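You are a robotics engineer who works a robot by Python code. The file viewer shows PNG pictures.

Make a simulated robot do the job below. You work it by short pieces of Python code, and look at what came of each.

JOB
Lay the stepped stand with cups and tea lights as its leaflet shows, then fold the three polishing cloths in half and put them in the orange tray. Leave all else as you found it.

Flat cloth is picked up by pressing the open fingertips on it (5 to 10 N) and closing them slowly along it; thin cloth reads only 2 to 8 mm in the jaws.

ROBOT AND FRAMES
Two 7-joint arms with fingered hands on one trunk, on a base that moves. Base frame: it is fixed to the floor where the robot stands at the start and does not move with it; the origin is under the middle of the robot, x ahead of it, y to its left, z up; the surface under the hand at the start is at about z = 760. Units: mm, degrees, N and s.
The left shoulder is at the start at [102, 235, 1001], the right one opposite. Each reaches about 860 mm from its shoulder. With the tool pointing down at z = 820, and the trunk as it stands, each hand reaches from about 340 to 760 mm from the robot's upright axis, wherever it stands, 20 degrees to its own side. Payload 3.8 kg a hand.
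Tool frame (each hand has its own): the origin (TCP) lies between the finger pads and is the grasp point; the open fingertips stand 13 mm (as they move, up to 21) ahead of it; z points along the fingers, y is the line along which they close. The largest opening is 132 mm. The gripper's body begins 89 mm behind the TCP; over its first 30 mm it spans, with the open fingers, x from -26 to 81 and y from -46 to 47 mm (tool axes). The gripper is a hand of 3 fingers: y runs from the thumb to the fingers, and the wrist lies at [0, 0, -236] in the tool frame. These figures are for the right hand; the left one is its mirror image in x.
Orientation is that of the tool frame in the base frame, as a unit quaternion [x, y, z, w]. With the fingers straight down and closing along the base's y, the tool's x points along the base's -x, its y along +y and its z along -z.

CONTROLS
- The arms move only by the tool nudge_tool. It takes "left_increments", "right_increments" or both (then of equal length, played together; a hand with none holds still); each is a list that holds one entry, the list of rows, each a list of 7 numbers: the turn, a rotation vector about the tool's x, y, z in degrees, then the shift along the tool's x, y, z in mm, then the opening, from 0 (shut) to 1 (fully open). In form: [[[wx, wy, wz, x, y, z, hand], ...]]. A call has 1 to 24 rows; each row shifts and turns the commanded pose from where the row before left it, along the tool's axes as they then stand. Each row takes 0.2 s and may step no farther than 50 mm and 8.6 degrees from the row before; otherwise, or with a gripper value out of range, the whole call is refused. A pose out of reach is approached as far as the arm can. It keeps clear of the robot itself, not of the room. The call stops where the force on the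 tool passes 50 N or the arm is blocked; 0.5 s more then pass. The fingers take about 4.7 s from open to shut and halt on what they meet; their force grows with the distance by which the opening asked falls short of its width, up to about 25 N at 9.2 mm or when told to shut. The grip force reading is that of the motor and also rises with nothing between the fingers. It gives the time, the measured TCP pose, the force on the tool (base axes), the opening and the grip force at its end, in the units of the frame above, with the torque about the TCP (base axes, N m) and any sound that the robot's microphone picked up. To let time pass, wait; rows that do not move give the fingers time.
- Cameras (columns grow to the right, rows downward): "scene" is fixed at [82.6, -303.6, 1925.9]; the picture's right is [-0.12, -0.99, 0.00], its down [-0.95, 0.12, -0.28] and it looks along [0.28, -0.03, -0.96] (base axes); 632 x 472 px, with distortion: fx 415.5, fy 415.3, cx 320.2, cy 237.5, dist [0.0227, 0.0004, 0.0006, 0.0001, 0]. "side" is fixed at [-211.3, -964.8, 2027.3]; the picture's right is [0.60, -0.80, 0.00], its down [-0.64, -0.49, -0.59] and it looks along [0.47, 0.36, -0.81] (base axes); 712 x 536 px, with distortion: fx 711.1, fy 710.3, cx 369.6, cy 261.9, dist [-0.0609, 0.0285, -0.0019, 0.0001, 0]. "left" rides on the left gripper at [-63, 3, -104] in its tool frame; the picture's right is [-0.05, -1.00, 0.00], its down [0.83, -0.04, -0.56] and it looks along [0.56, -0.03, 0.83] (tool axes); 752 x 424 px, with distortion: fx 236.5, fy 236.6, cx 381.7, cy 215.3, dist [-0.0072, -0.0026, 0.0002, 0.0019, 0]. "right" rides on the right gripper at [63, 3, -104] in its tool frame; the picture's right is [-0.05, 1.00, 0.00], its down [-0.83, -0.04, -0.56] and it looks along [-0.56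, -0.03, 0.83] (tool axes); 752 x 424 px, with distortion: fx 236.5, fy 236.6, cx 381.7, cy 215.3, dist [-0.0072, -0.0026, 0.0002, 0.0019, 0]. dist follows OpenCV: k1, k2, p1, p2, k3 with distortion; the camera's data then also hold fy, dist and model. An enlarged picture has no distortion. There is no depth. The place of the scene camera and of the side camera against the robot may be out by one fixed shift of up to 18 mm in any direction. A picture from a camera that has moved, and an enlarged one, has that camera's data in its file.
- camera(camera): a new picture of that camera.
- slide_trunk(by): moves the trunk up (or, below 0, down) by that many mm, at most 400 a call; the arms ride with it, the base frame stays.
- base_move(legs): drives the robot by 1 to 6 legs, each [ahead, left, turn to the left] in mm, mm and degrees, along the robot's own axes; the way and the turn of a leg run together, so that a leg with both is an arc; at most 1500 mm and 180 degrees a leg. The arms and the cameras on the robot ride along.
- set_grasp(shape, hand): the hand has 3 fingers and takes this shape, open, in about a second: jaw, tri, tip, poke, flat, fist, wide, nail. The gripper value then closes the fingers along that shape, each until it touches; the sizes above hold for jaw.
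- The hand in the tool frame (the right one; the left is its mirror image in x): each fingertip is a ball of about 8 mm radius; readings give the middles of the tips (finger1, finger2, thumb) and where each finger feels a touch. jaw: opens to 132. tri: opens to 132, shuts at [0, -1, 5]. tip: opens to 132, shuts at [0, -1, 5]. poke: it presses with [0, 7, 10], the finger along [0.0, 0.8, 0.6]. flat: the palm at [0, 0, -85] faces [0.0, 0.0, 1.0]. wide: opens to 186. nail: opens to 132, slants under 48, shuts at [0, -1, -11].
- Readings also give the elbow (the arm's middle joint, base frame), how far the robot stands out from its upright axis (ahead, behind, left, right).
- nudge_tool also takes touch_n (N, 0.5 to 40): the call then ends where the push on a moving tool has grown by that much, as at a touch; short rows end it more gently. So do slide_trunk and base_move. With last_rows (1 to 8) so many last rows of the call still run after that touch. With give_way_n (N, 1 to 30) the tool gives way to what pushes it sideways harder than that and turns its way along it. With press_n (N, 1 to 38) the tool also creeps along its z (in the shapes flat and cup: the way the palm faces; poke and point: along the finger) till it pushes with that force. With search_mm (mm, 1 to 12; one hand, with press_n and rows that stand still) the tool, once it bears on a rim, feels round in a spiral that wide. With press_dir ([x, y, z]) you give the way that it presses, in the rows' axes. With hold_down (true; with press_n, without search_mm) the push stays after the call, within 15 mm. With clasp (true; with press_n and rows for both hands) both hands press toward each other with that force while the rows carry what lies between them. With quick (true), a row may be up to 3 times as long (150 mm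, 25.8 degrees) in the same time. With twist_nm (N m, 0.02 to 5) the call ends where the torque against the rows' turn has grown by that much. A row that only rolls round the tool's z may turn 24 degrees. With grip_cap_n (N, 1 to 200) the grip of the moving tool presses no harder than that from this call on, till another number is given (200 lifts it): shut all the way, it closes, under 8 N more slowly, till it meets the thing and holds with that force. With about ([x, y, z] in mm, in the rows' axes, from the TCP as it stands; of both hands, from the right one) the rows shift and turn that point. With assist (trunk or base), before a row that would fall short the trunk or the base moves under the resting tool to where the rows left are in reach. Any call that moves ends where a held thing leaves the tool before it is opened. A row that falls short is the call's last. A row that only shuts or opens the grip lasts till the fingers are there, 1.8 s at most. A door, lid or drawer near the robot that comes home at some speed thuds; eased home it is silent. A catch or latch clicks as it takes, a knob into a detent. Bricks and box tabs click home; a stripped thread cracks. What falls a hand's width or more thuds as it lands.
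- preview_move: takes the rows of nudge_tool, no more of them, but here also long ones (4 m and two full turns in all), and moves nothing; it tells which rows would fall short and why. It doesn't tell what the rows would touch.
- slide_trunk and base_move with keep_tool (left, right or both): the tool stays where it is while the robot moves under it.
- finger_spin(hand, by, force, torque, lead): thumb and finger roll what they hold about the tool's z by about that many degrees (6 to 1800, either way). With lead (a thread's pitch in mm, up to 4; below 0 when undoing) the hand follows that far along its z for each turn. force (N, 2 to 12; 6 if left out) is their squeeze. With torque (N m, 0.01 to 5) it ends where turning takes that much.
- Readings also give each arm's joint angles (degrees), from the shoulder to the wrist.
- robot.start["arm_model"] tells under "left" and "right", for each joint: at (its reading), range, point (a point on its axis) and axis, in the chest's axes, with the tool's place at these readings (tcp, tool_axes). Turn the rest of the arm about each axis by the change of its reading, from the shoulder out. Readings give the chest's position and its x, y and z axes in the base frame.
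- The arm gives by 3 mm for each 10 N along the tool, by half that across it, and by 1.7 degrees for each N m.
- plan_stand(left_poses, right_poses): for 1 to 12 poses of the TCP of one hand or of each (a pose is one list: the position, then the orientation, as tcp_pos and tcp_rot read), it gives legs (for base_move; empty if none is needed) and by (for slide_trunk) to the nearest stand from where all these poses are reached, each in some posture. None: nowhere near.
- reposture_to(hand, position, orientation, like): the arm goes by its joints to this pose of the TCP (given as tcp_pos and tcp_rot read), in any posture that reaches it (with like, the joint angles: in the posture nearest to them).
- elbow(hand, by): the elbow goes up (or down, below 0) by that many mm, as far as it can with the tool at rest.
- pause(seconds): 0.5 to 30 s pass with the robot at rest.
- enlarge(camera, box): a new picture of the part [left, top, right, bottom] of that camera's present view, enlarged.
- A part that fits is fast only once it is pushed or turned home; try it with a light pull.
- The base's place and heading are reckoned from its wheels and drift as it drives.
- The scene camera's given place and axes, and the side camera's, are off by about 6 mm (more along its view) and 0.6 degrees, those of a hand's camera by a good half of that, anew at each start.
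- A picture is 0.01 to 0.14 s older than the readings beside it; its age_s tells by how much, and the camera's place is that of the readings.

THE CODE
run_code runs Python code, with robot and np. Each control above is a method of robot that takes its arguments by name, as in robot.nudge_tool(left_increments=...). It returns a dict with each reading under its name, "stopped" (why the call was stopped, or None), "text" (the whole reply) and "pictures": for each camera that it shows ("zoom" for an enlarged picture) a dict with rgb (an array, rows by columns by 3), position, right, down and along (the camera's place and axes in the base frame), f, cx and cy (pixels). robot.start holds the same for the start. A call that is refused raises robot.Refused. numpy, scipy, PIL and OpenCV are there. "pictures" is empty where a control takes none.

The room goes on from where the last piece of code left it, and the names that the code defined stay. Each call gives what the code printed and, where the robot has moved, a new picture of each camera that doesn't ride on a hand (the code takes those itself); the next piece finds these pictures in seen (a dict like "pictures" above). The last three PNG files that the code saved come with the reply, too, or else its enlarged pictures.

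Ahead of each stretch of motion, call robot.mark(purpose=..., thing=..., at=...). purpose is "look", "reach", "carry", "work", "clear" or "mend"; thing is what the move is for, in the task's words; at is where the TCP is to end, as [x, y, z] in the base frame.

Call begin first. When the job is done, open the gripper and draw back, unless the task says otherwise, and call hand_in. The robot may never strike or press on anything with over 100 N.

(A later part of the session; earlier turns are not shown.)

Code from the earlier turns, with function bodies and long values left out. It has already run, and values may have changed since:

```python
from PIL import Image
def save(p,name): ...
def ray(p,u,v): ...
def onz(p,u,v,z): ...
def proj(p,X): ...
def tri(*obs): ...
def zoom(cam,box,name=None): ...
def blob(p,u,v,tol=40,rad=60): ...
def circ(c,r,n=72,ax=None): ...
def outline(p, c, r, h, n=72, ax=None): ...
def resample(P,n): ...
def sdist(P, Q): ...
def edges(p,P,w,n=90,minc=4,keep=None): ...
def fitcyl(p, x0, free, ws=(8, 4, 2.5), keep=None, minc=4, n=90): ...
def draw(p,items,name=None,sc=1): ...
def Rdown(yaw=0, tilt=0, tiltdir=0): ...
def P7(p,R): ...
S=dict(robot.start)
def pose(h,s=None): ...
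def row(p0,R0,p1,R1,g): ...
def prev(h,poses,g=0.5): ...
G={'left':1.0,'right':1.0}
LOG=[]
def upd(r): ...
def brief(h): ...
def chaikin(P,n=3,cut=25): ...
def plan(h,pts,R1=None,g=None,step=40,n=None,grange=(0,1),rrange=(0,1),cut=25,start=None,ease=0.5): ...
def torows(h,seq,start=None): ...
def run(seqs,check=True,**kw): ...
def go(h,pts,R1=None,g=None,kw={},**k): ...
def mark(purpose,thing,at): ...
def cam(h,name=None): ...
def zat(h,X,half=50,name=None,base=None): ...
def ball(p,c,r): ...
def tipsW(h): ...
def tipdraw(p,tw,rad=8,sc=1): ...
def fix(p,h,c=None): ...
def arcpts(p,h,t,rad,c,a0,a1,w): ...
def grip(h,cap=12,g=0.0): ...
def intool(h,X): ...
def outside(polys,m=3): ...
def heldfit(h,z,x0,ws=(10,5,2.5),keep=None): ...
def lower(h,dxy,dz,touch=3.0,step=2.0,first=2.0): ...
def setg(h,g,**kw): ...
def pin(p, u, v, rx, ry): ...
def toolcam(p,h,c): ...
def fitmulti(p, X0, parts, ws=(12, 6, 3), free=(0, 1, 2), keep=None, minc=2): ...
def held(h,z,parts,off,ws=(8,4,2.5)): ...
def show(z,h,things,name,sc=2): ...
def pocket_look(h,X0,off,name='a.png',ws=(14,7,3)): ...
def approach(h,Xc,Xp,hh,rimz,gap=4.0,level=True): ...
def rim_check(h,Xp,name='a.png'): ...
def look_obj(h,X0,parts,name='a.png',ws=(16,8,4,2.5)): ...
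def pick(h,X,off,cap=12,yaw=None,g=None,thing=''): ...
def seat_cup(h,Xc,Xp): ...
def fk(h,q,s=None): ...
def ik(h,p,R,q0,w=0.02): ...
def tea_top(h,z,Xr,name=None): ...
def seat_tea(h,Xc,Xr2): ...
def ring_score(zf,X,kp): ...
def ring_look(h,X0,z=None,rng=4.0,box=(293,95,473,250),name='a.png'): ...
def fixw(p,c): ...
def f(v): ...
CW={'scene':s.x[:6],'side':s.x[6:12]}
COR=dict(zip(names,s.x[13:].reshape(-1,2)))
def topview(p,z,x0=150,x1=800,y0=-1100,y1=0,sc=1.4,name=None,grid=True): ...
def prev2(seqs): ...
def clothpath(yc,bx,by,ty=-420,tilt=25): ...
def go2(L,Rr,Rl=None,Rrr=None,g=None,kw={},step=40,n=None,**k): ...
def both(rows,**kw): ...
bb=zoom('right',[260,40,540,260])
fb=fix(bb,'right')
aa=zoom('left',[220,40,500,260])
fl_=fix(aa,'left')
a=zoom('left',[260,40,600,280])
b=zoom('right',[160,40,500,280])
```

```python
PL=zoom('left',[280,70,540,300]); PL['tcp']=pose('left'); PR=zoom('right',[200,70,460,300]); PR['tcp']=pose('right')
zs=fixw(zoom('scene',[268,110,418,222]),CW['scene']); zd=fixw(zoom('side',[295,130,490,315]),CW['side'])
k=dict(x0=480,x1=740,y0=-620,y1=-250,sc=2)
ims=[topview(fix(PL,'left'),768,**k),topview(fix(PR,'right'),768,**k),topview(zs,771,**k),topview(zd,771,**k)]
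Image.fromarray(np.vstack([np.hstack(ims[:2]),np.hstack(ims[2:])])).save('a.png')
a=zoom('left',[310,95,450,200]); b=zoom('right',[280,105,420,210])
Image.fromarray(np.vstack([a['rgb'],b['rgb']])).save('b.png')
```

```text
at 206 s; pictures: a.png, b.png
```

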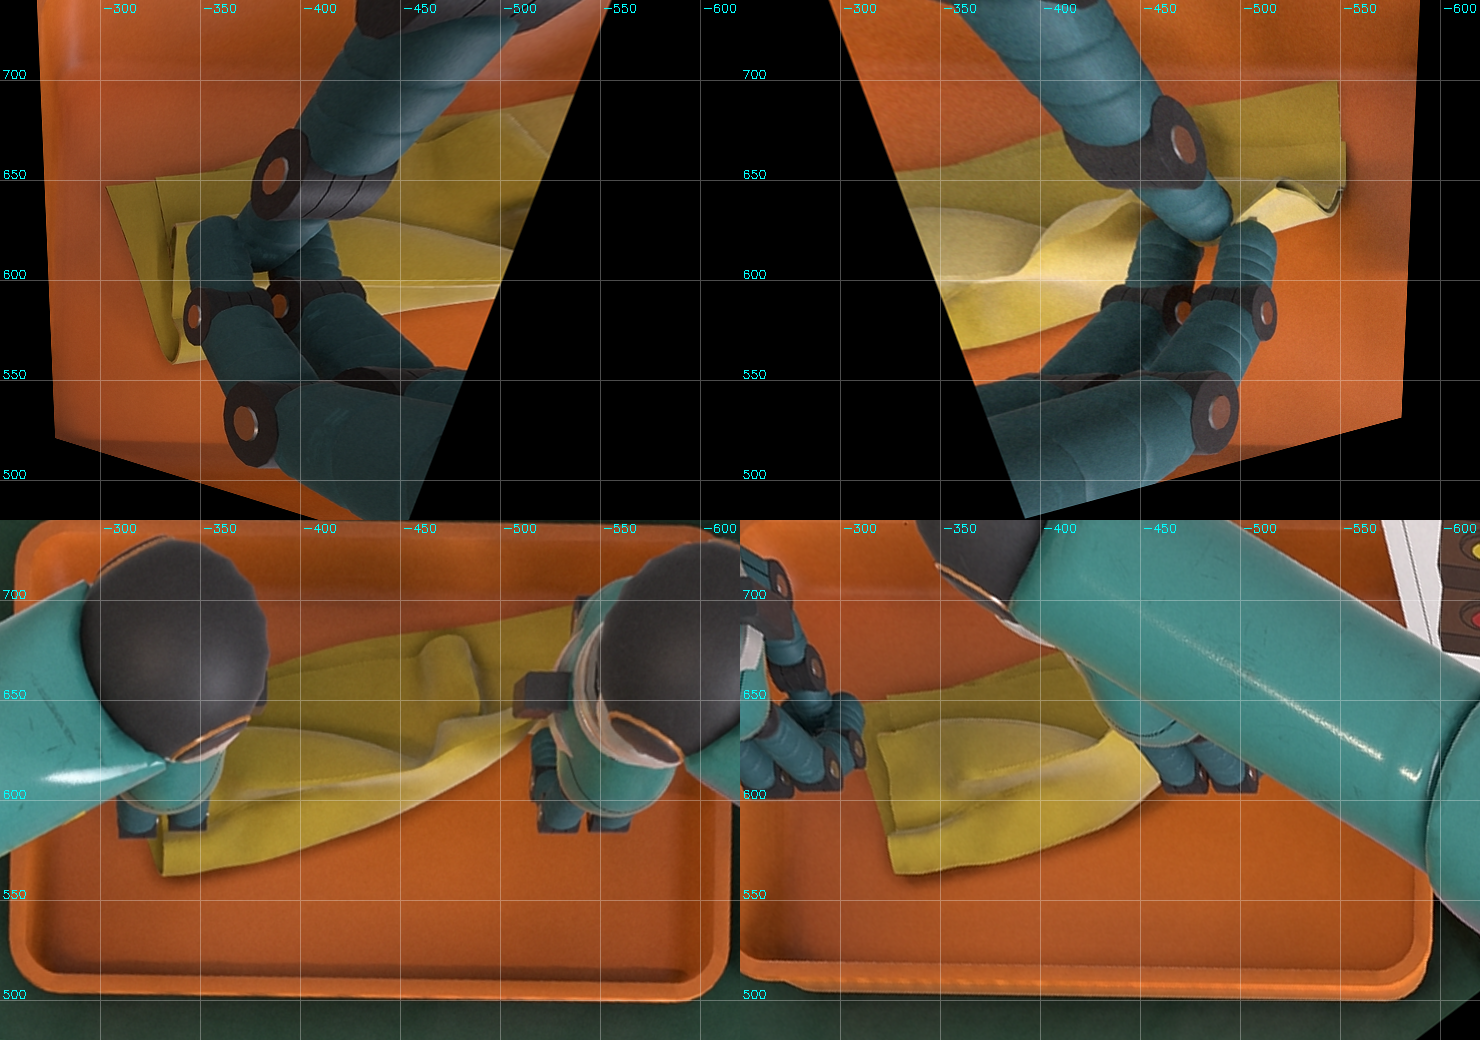

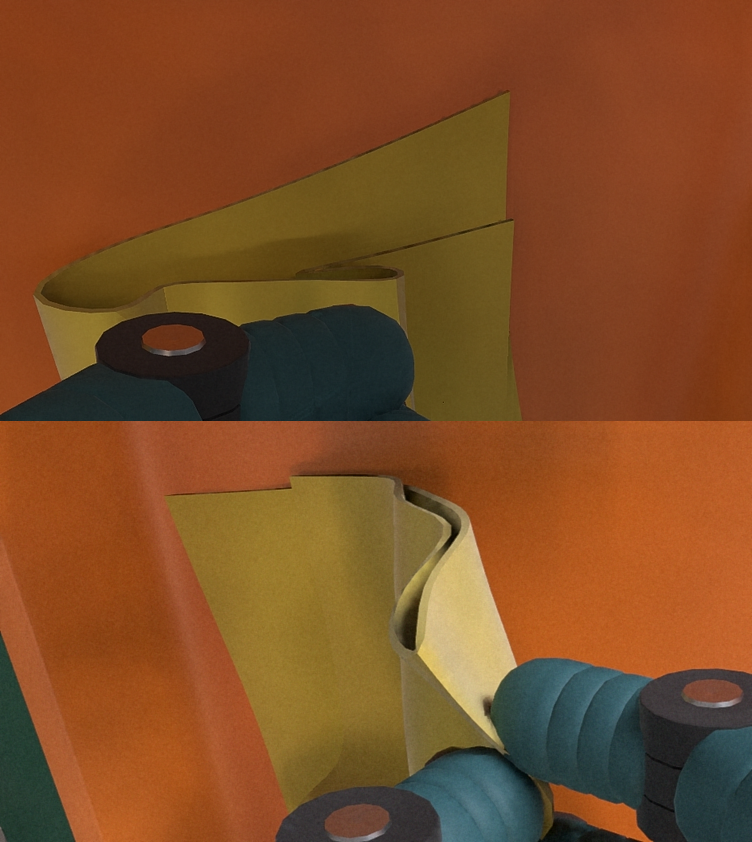

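```python
mark('mend','yellow polishing cloth',[552,-524,797])
r=go2([[586,-345,835]],[[575,-526,812],[552,-524,797]],Rdown(0),Rdown(90,12,0),step=10,ease=0.4)
def tray_views(name='a.png',zl=768,zf=770):
    PL=cam('left'); PR=cam('right')
    zs=fixw(zoom('scene',[268,110,418,222]),CW['scene']); zd=fixw(zoom('side',[295,130,490,315]),CW['side'])
    k=dict(x0=480,x1=740,y0=-620,y1=-250,sc=2)
    ims=[topview(fix(PL,'left'),zl,**k),topview(fix(PR,'right'),zl,**k),topview(zs,zf,**k),topview(zd,zf,**k)]
    Image.fromarray(np.vstack([np.hstack(ims[:2]),np.hstack(ims[2:])])).save(name)
    return PL,PR
PL,PR=tray_views()
a=zoom('left',[200,20,560,260]); b=zoom('right',[160,40,500,280])
Image.fromarray(np.vstack([a['rgb'],b['rgb']])).save('b.png')
```

```text
left t=209.3 p=[ 586.2 -344.1  835.3] yaw=-0.3 z=[-0.004, 0.0, -1.0] F=[0.5, 0.4, 0.0] T=[-0.07, 0.07, -0.01] open=0.0 gf=3.3 tips=[[-11.9, 6.0, 4.8], [12.7, 3.5, 4.5], [0.5, -4.0, 3.4]] stop=None
right t=209.3 p=[ 551.5 -524.2  797.4] yaw=-269.9 z=[0.207, -0.001, -0.978] F=[0.2, -0.5, 0.3] T=[0.07, 0.03, 0.03] open=3.1 gf=24.6 tips=[[11.8, 6.1, 4.1], [-12.4, 6.0, 3.0], [-0.1, -5.4, 0.8]] stop=None
at 209 s; pictures: scene, side, a.png, b.png
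```

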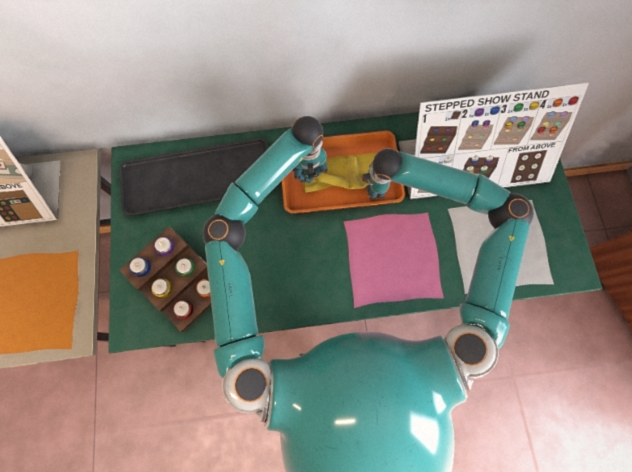

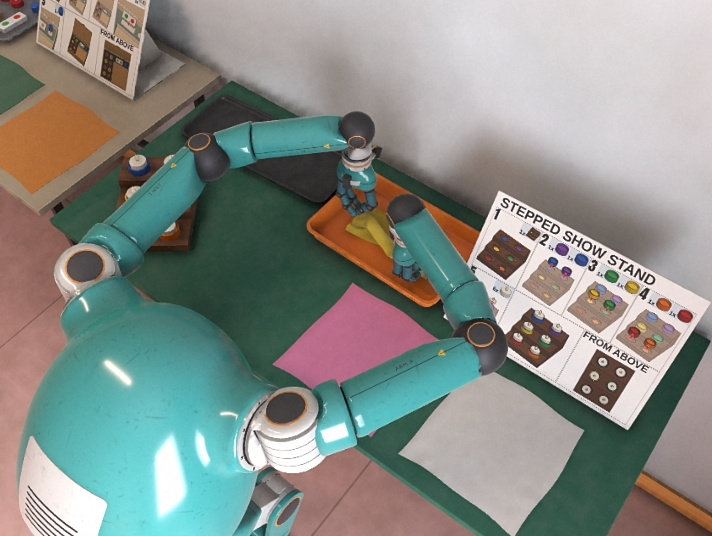

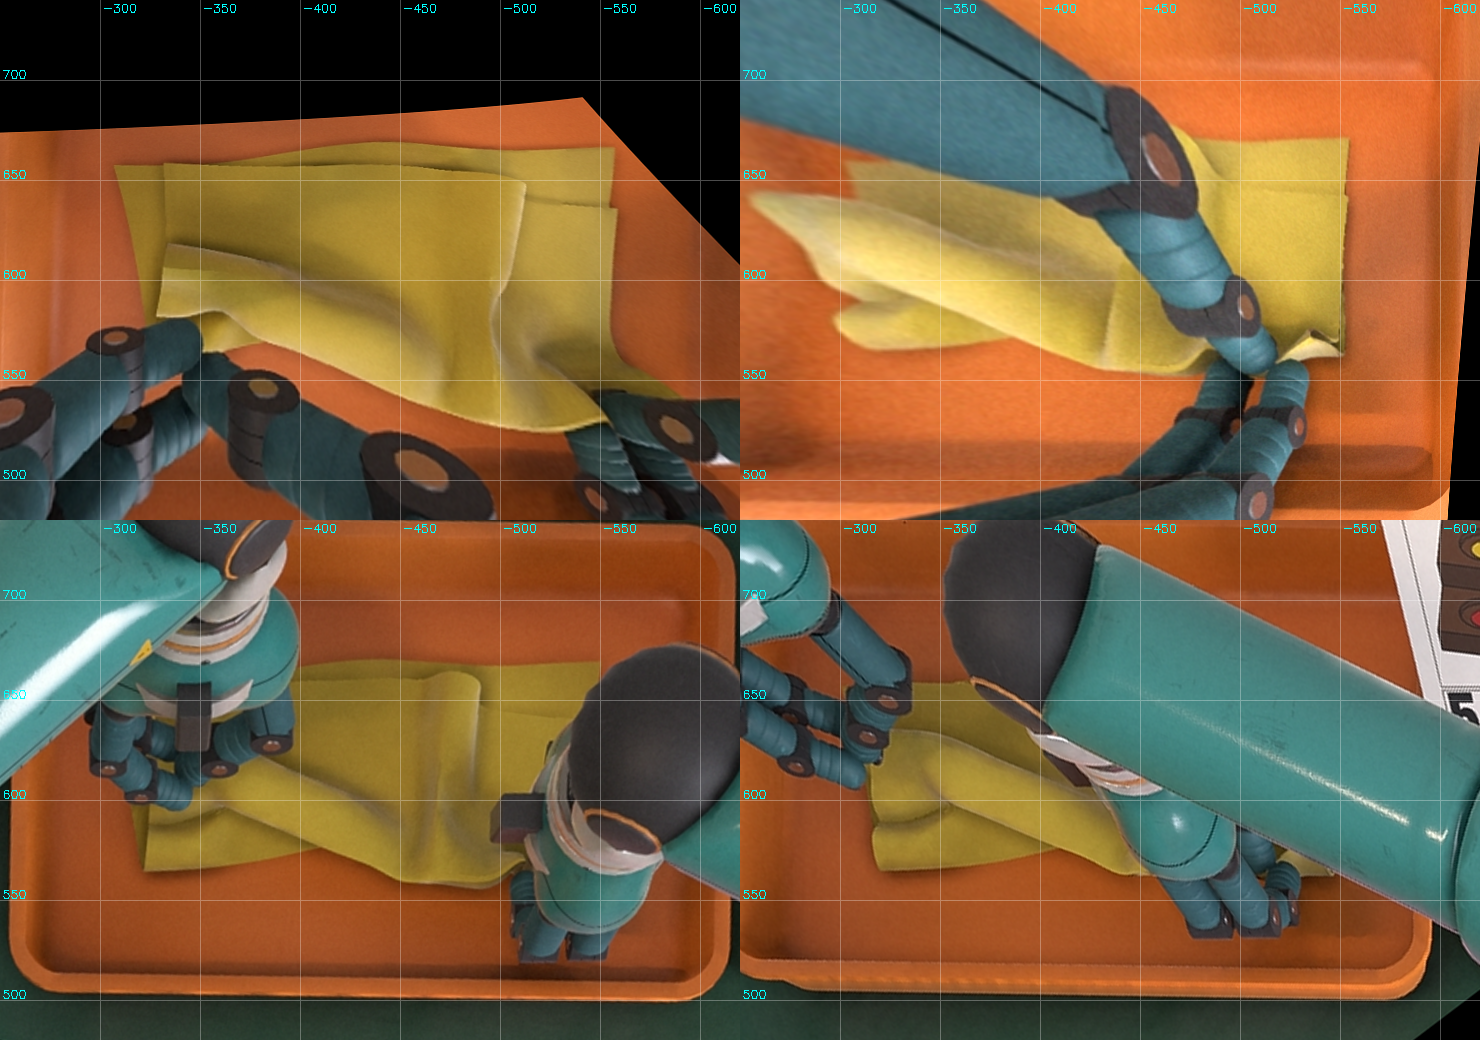

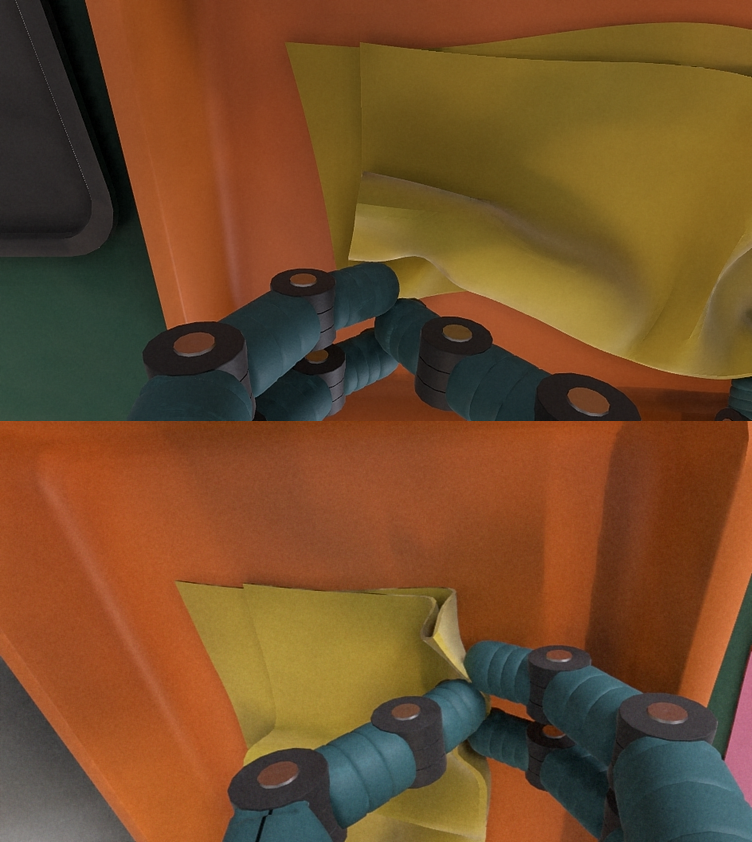

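```python
mark('mend','yellow polishing cloth',[638,-328,780])
go('left',[[632,-352,815],[638,-353,786]],Rdown(0),step=14,cut=10)
def stroke(h,d,press=2.5,step=4.0,pre=3,down=4.0):
    p,R=pose(h); d=np.array([d[0],d[1],0.]); n=int(np.ceil(np.linalg.norm(d)/step)); g=G[h]
    rows=[[0,0,0,*map(float,R.inv().apply([0,0,-down])),g]]+[[0,0,0,0,0,0,g]]*pre+[[0,0,0,*map(float,R.inv().apply(d/n)),g]]*n
    r=upd(robot.nudge_tool(**{h+'_increments':[rows]},press_n=press,press_dir=[float(a) for a in R.inv().apply([0,0,-1.])])); LOG.append(r['text']); print(brief(h)); return r
stroke('left',(0,23),pre=4)
PL,PR=tray_views()
a=zoom('left',[200,60,600,300]); b=zoom('right',[160,90,500,330])
Image.fromarray(np.vstack([a['rgb'],b['rgb']])).save('b.png')
```

```text
left t=211.4 p=[ 638.2 -353.2  785.7] yaw=0.5 z=[0.004, 0.002, -1.0] F=[0.6, 0.2, 0.2] T=[-0.02, 0.1, -0.01] open=0.0 gf=25.0 tips=[[-11.8, 2.5, 3.6], [12.3, 0.9, 4.0], [-0.1, 0.0, 1.3]] stop=None
left t=214.1 p=[ 637.7 -330.7  783.9] yaw=0.5 z=[0.004, 0.002, -1.0] F=[0.1, -0.9, 2.4] T=[-0.02, 0.06, 0.01] open=0.0 gf=24.8 tips=[[-11.8, 2.5, 3.6], [12.4, 0.3, 2.9], [-0.1, 0.0, 1.3]] stop=None
at 214 s; pictures: scene, side, a.png, b.png
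```

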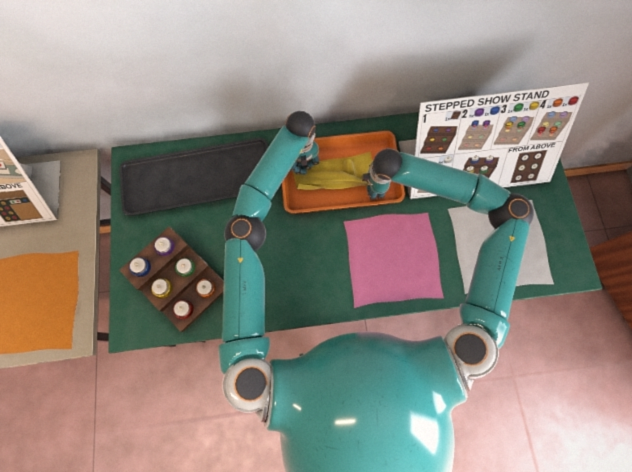

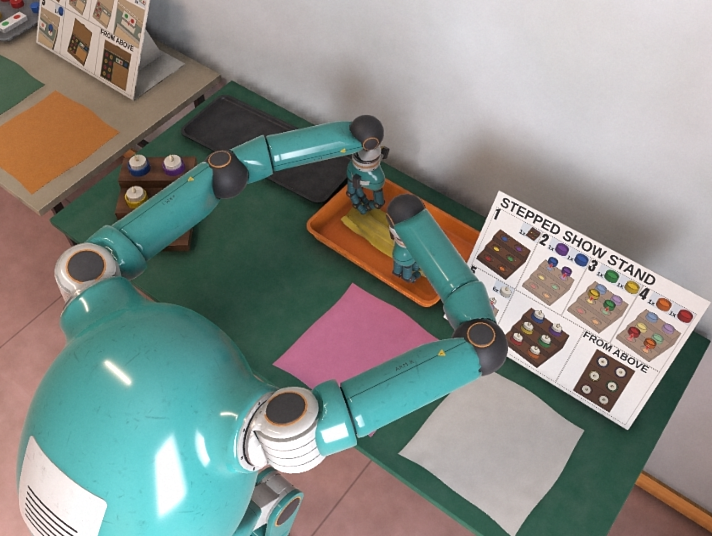

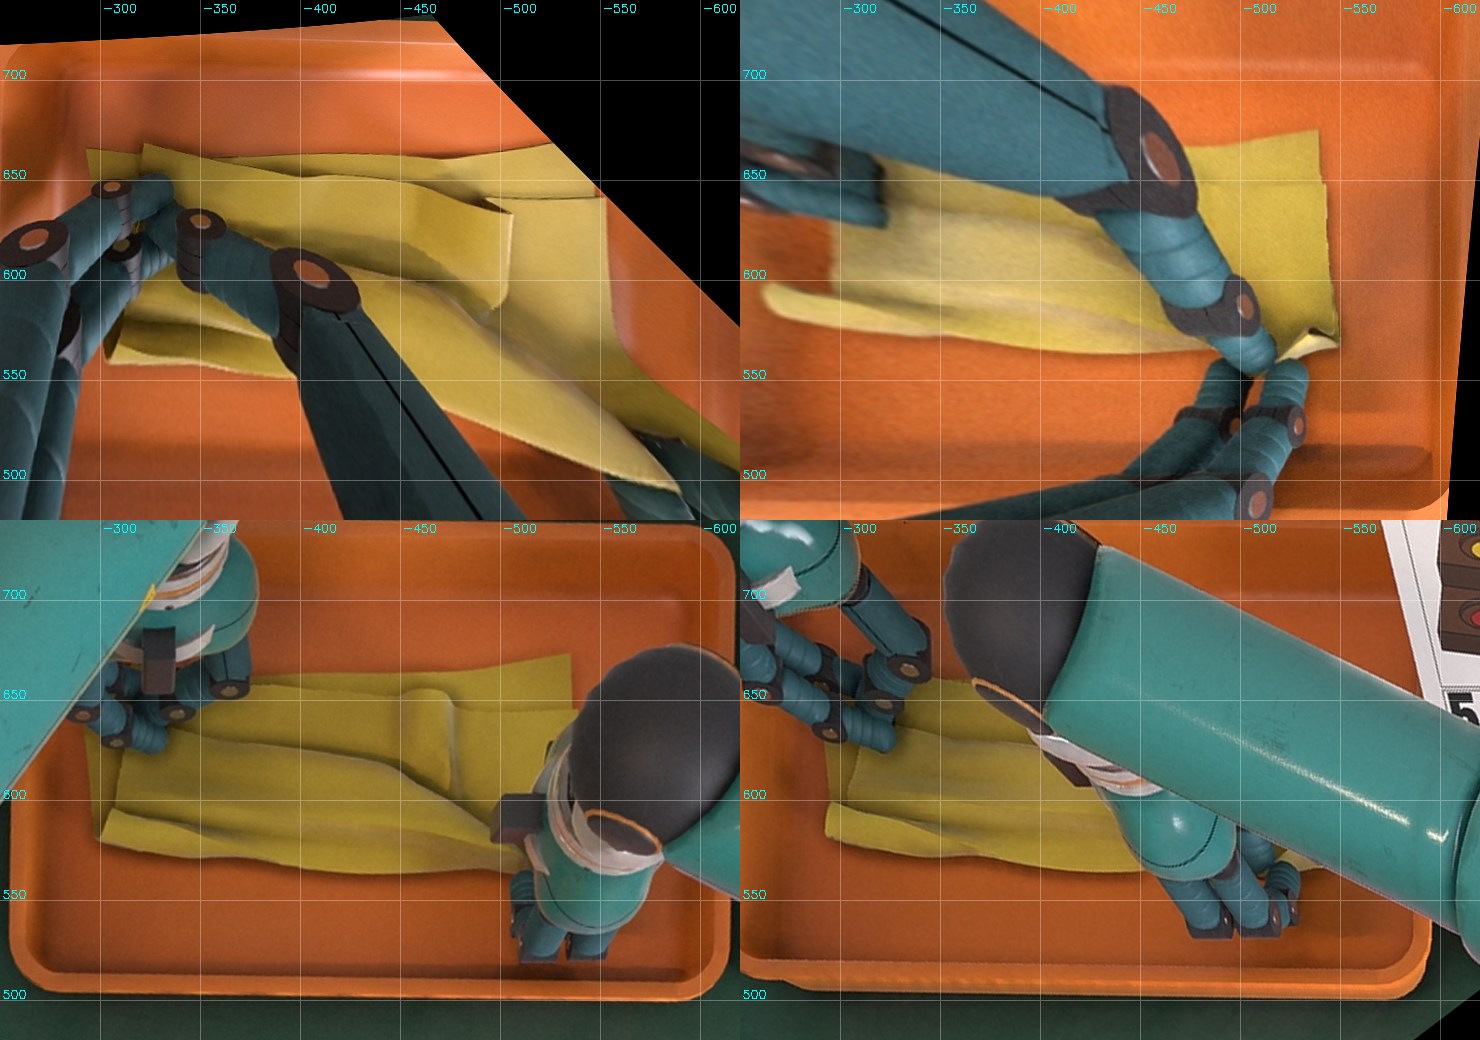

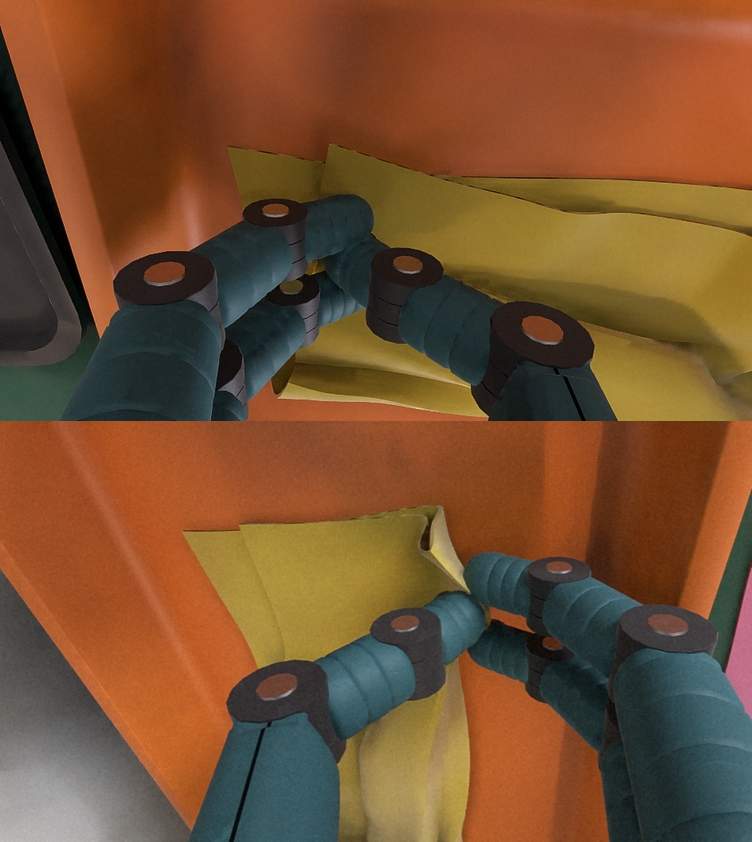

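```python
mark('mend','yellow polishing cloth',[638,-465,835])
setg('right',26/132)
pl,_=pose('left'); pr,_=pose('right')
n=16
run({'left':plan('left',[pl+[0,0,45],[630,-300,860]],Rdown(90),g=46/132,n=n,rrange=(0.2,1),cut=12,ease=0.3),
     'right':plan('right',[pr+[0,0,45],[636,-465,838]],Rdown(0),g=40/132,n=n,rrange=(0.2,1),grange=(0.3,0.6),cut=12,ease=0.3)})
PL,PR=tray_views()
a=zoom('left',[200,100,600,380]); b=zoom('right',[220,60,560,300])
Image.fromarray(np.vstack([a['rgb'],b['rgb']])).save('b.png')
```

```text
right t=215.1 p=[ 551.6 -524.   797.4] yaw=-269.9 z=[0.208, 0.0, -0.978] F=[0.4, -0.3, 0.3] T=[0.04, 0.09, 0.02] open=25.5 gf=0.1 tips=[[11.8, 21.2, 5.9], [-11.7, 20.8, 5.9], [0.3, -21.6, 3.6]] stop=None
left t=218.9 p=[ 630.3 -299.6  859.7] yaw=89.8 z=[0.001, -0.001, -1.0] F=[0.1, 0.3, -0.1] T=[-0.05, 0.01, -0.01] open=45.6 gf=0.1 tips=[[-12.2, 30.8, 4.9], [12.2, 30.8, 5.4], [-0.3, -32.3, 4.4]] stop=None
right t=218.9 p=[ 636.4 -465.2  837.7] yaw=0.0 z=[-0.006, -0.004, -1.0] F=[0.2, -0.1, -0.1] T=[0.02, 0.05, 0.0] open=38.1 gf=0.0 tips=[[12.5, 26.4, 6.1], [-12.1, 27.8, 6.8], [0.2, -29.5, 4.0]] stop=None
at 219 s; pictures: scene, side, a.png, b.png
```

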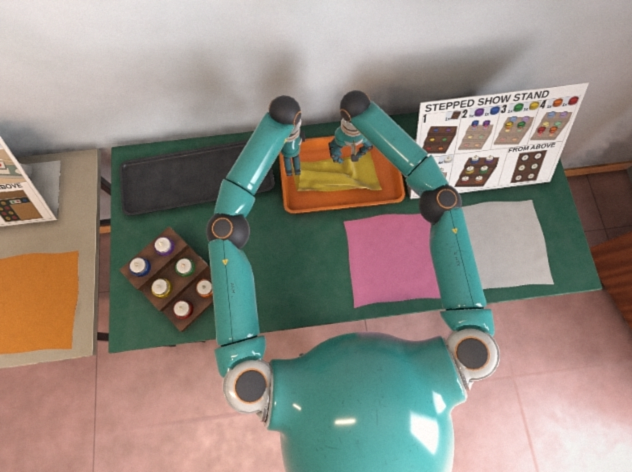

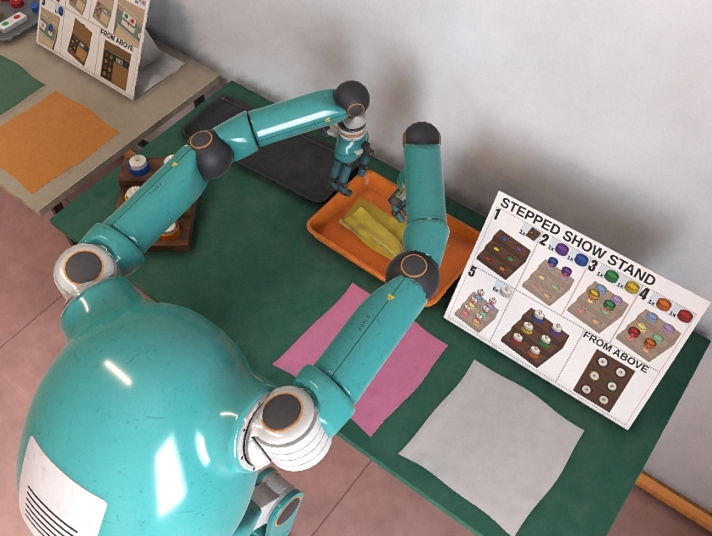

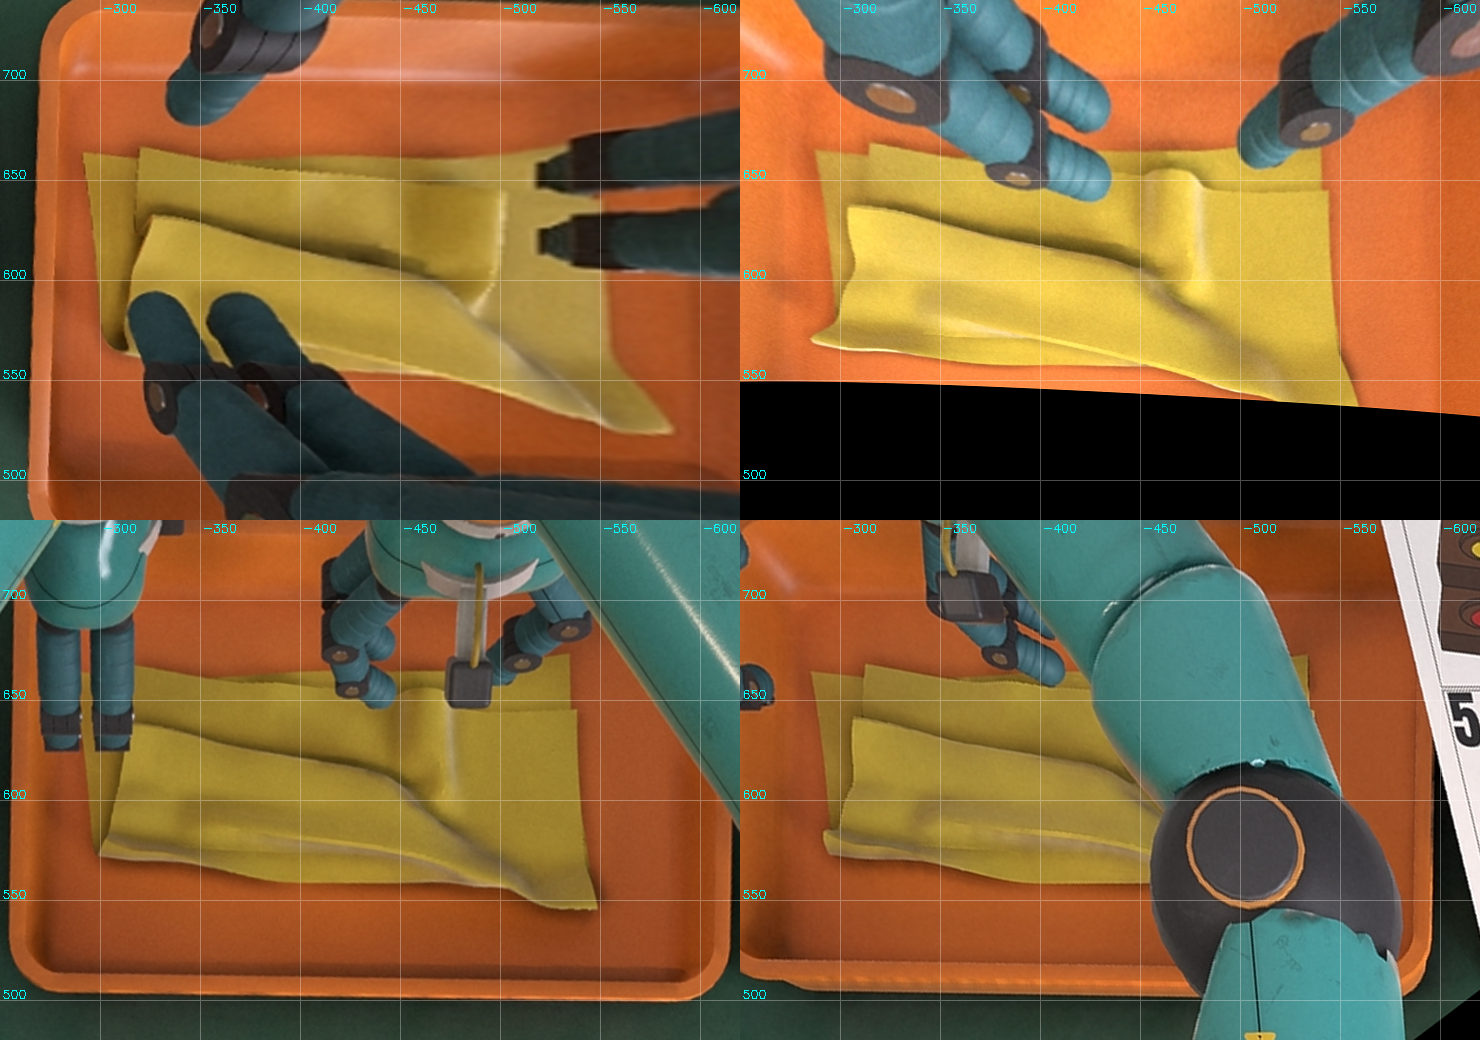

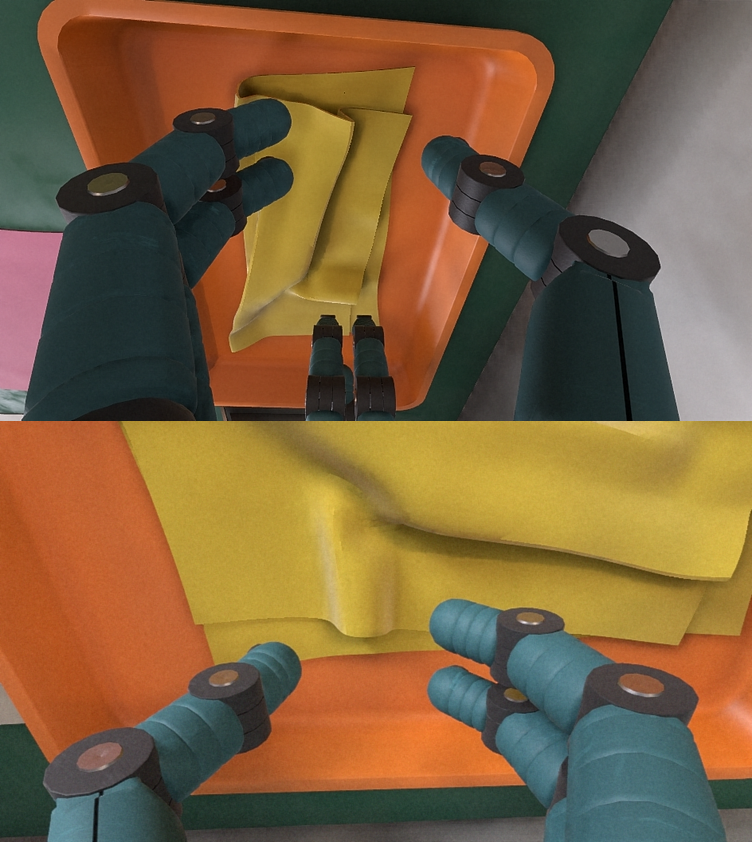

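```python
PL,PR=tray_views('a.png')
save(PR,'b.png')
zoom('side',[295,130,490,315],'c.png')
```

```text
at 219 s; pictures: a.png, b.png, c.png
```

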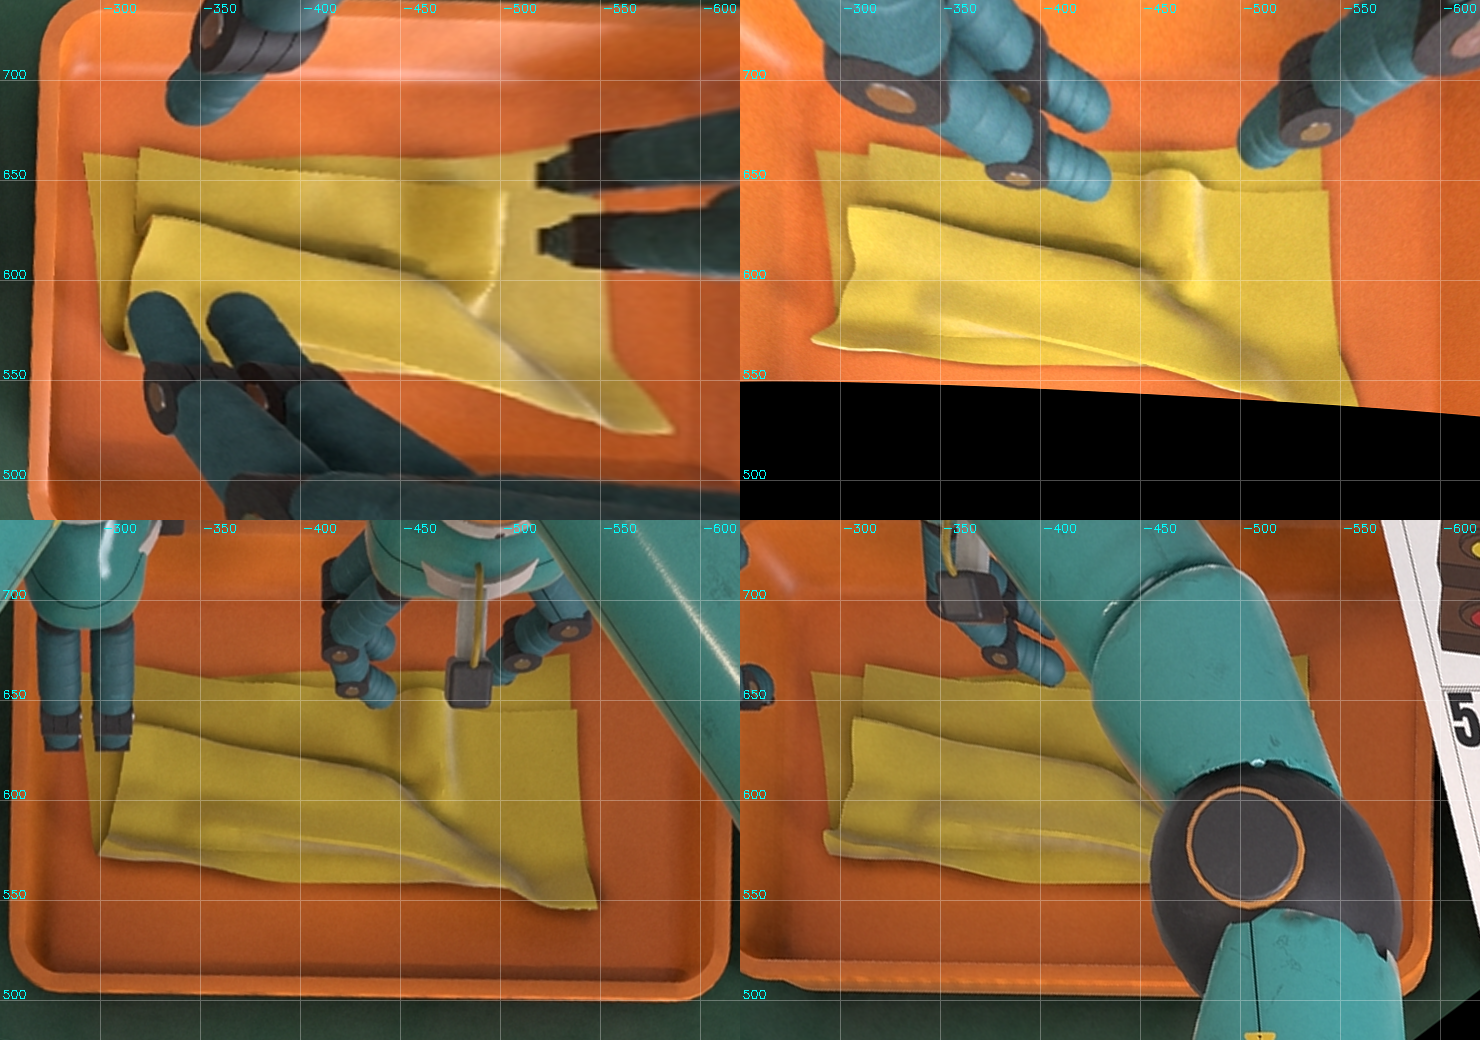

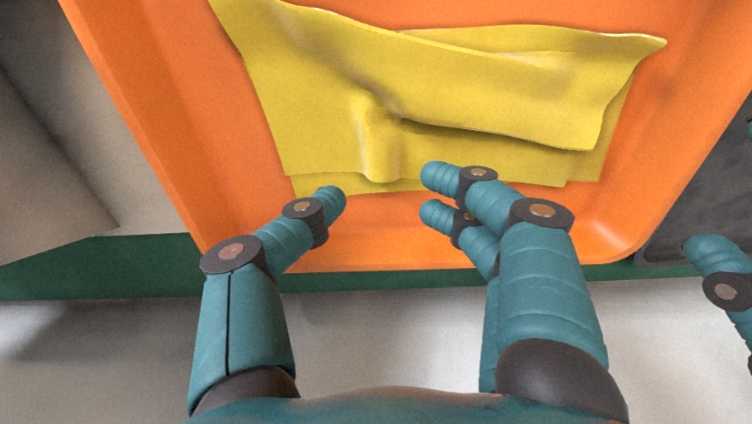

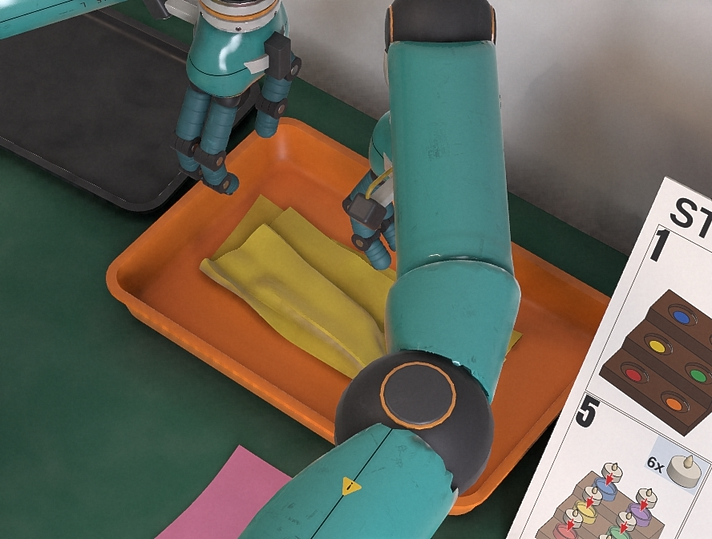

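```python
print(COR)
mark('mend','yellow polishing cloth',[632,-466,786])
go('right',[np.array([632,-466,785.5])],Rdown(0),step=25)
setg('right',0.0)
r=upd(robot.nudge_tool(right_increments=[[[0,0,0,0,0,0,0.0]]*2])); print(brief('right'))
print(r['text'])
PR=cam('right','b.png'); PL=cam('left','c.png')
```

```text
{'yFL': array([ 459.9, -113.1]), 'yFR': array([ 456.2, -362.3]), 'yNR': array([ 205. , -355.8]), 'pFL': array([ 461.2, -423.2]), 'pFR': array([ 456.3, -671.4]), 'pNR': array([ 205.8, -664.3]), 'pNL': array([ 209.9, -416.4]), 'wFL': array([ 460.4, -732. ]), 'wFR': array([ 458.1, -979.9]), 'wNL': array([ 210.1, -725.1]), 'yNL': array([ 208.2, -108.6]), 'wNR': array([ 205.5, -974.1])}
right t=220.0 p=[ 632.6 -465.7  785.6] yaw=0.1 z=[0.008, 0.004, -1.0] F=[0.1, 0.0, -0.3] T=[-0.01, 0.02, 0.01] open=38.1 gf=0.0 tips=[[12.3, 28.4, 6.1], [-12.1, 27.8, 6.8], [0.2, -29.5, 4.0]] stop=None
right t=222.2 p=[ 632.4 -465.6  785.7] yaw=0.1 z=[0.006, 0.004, -1.0] F=[0.2, 0.2, -0.1] T=[-0.03, 0.04, 0.0] open=0.0 gf=24.5 tips=[[12.5, 2.4, 5.2], [-11.8, 1.4, 6.9], [0.0, -7.4, 3.6]] stop=None
right t=222.7 p=[ 632.4 -465.6  785.6] yaw=0.1 z=[0.006, 0.004, -1.0] F=[0.2, 0.2, 0.0] T=[-0.03, 0.05, 0.01] open=0.0 gf=25.0 tips=[[12.5, 2.4, 5.2], [-11.8, 1.4, 6.9], [0.0, -7.4, 3.6]] stop=None
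time_s: 222.7
left_tcp_pos: [630.3, -299.5, 859.6]
left_tcp_rot: [-0.706, 0.708, -0.001, -0.001]
left_ft_force: [-0.2, 0.5, 0.0]
left_mean force: [0.04, 0.3, 0.04]
left_wrist_torque: [-0.08, -0.04, -0.01]
left_opening: 45.6
left_gripper_force: 0.1
left_shape: jaw
left_fingertips: [[-12.2, 30.8, 4.9], [12.2, 30.8, 5.4], [-0.3, -32.3, 4.4]]
left_joint angles: [126.8, 35.1, -71.2, 45.1, -89.0, 99.1, 37.7]
left_elbow: [380.9, -141.9, 1047.9]
right_tcp_pos: [632.4, -465.6, 785.6]
right_tcp_rot: [-0.001, 1.0, 0.002, 0.003]
right_ft_force: [0.2, 0.2, 0.0]
right_mean force: [0.09, 0.15, -0.1]
right_wrist_torque: [-0.03, 0.05, 0.01]
right_opening: 0.0
right_gripper_force: 25.0
right_shape: jaw
right_fingertips: [[12.5, 2.4, 5.2], [-11.8, 1.4, 6.9], [0.0, -7.4, 3.6]]
right_joint angles: [119.8, 34.5, -71.5, 48.6, 87.9, -92.6, -49.4]
right_elbow: [385.9, -638.0, 1008.0]
right joints allow a turn about the tool's z of: [220.0, -120.0]
trunk travel left (down, up): [-298.0, 184.0]
robot x, y, heading: [-42.6, -387.1, 0.2]
stands out: [740.0, 290.0, 310.0, 320.0]
chest position: [14.2, -388.8, 998.8]
chest axes: [[0.8415, 0.0052, -0.5402], [-0.0061, 1.0, 0.0], [0.5402, 0.0033, 0.8415]]
at 223 s; pictures: scene, side, b.png, c.png
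```

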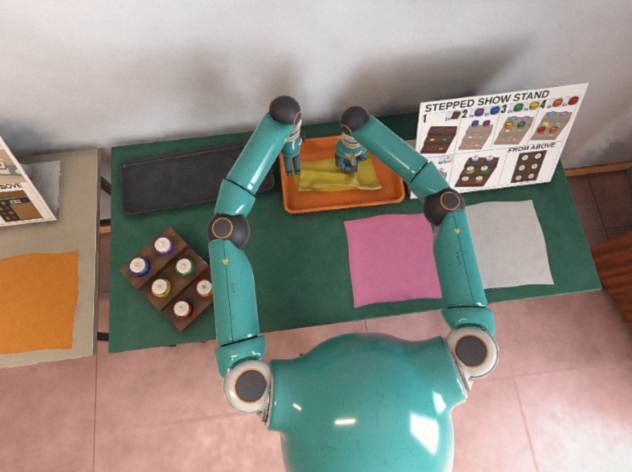

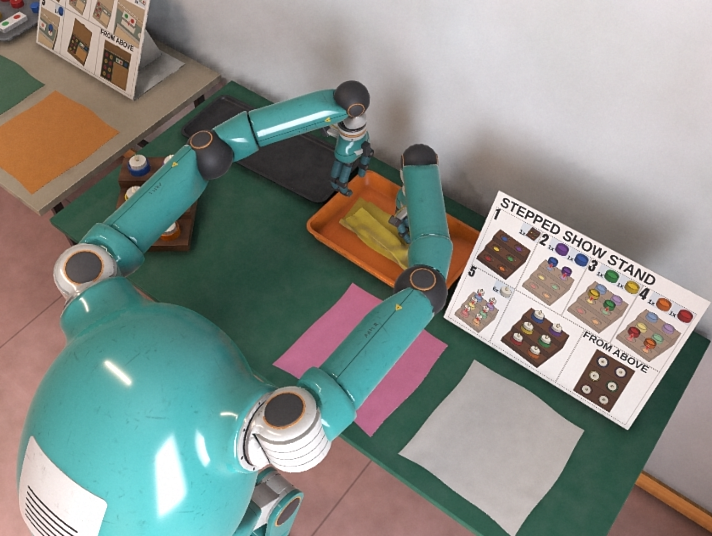

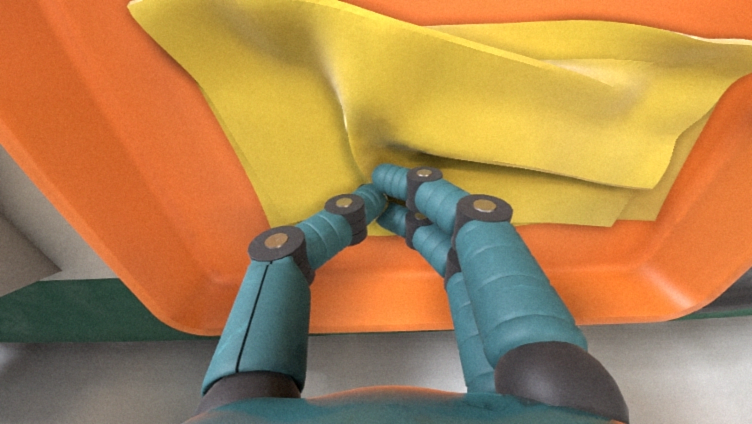

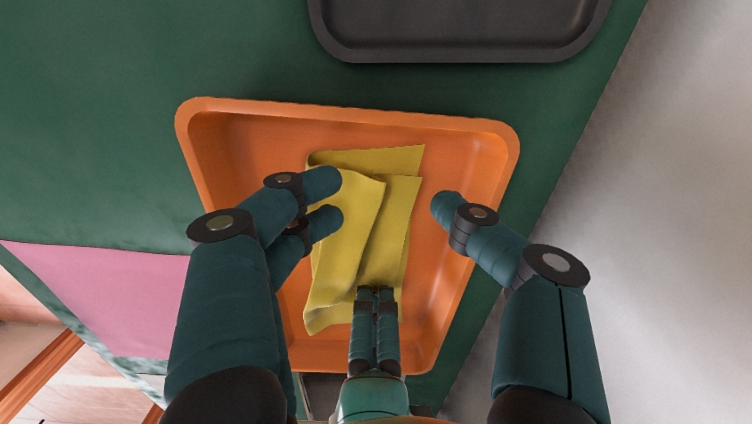

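```python
z=zoom('right',[300,110,470,260],'a.png')
z=zoom('left',[320,250,440,350],'b.png')
z=zoom('scene',[310,140,390,205],'c.png')
```

```text
at 223 s; pictures: a.png, b.png, c.png
```

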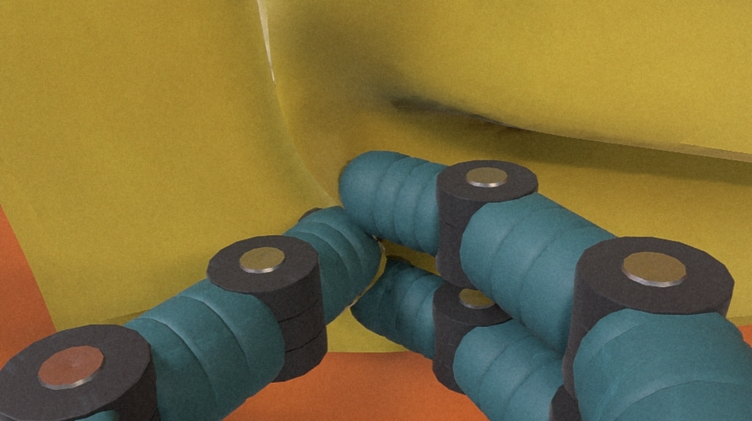

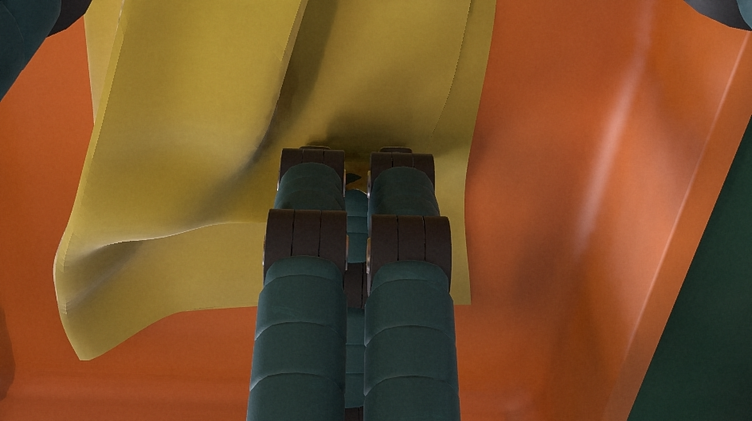

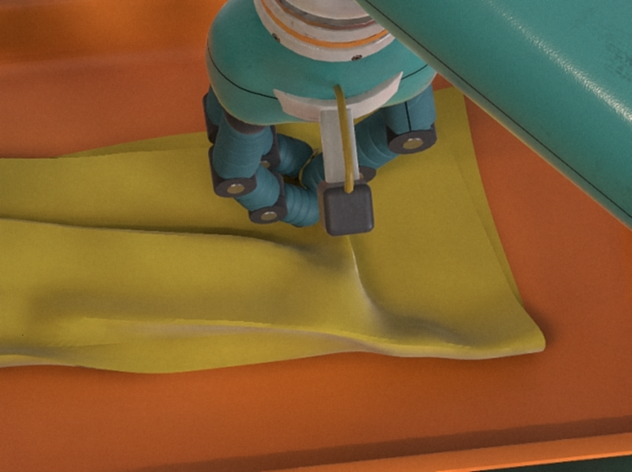

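```python
mark('mend','yellow polishing cloth',[626,-466,820])
go('right',[np.array([626,-466,820.])],Rdown(0),step=12)
PR=cam('right','b.png'); PL=cam('left','c.png')
z=zoom('side',[330,170,450,280],'a.png')
```

```text
right t=223.9 p=[ 625.5 -466.2  820.4] yaw=-0.0 z=[-0.002, 0.004, -1.0] F=[0.2, 0.3, -0.2] T=[-0.05, 0.04, 0.0] open=0.0 gf=24.8 tips=[[12.5, 2.4, 5.2], [-11.8, 1.4, 6.9], [0.0, -7.4, 3.6]] stop=None
at 224 s; pictures: scene, side, b.png, c.png, a.png
```

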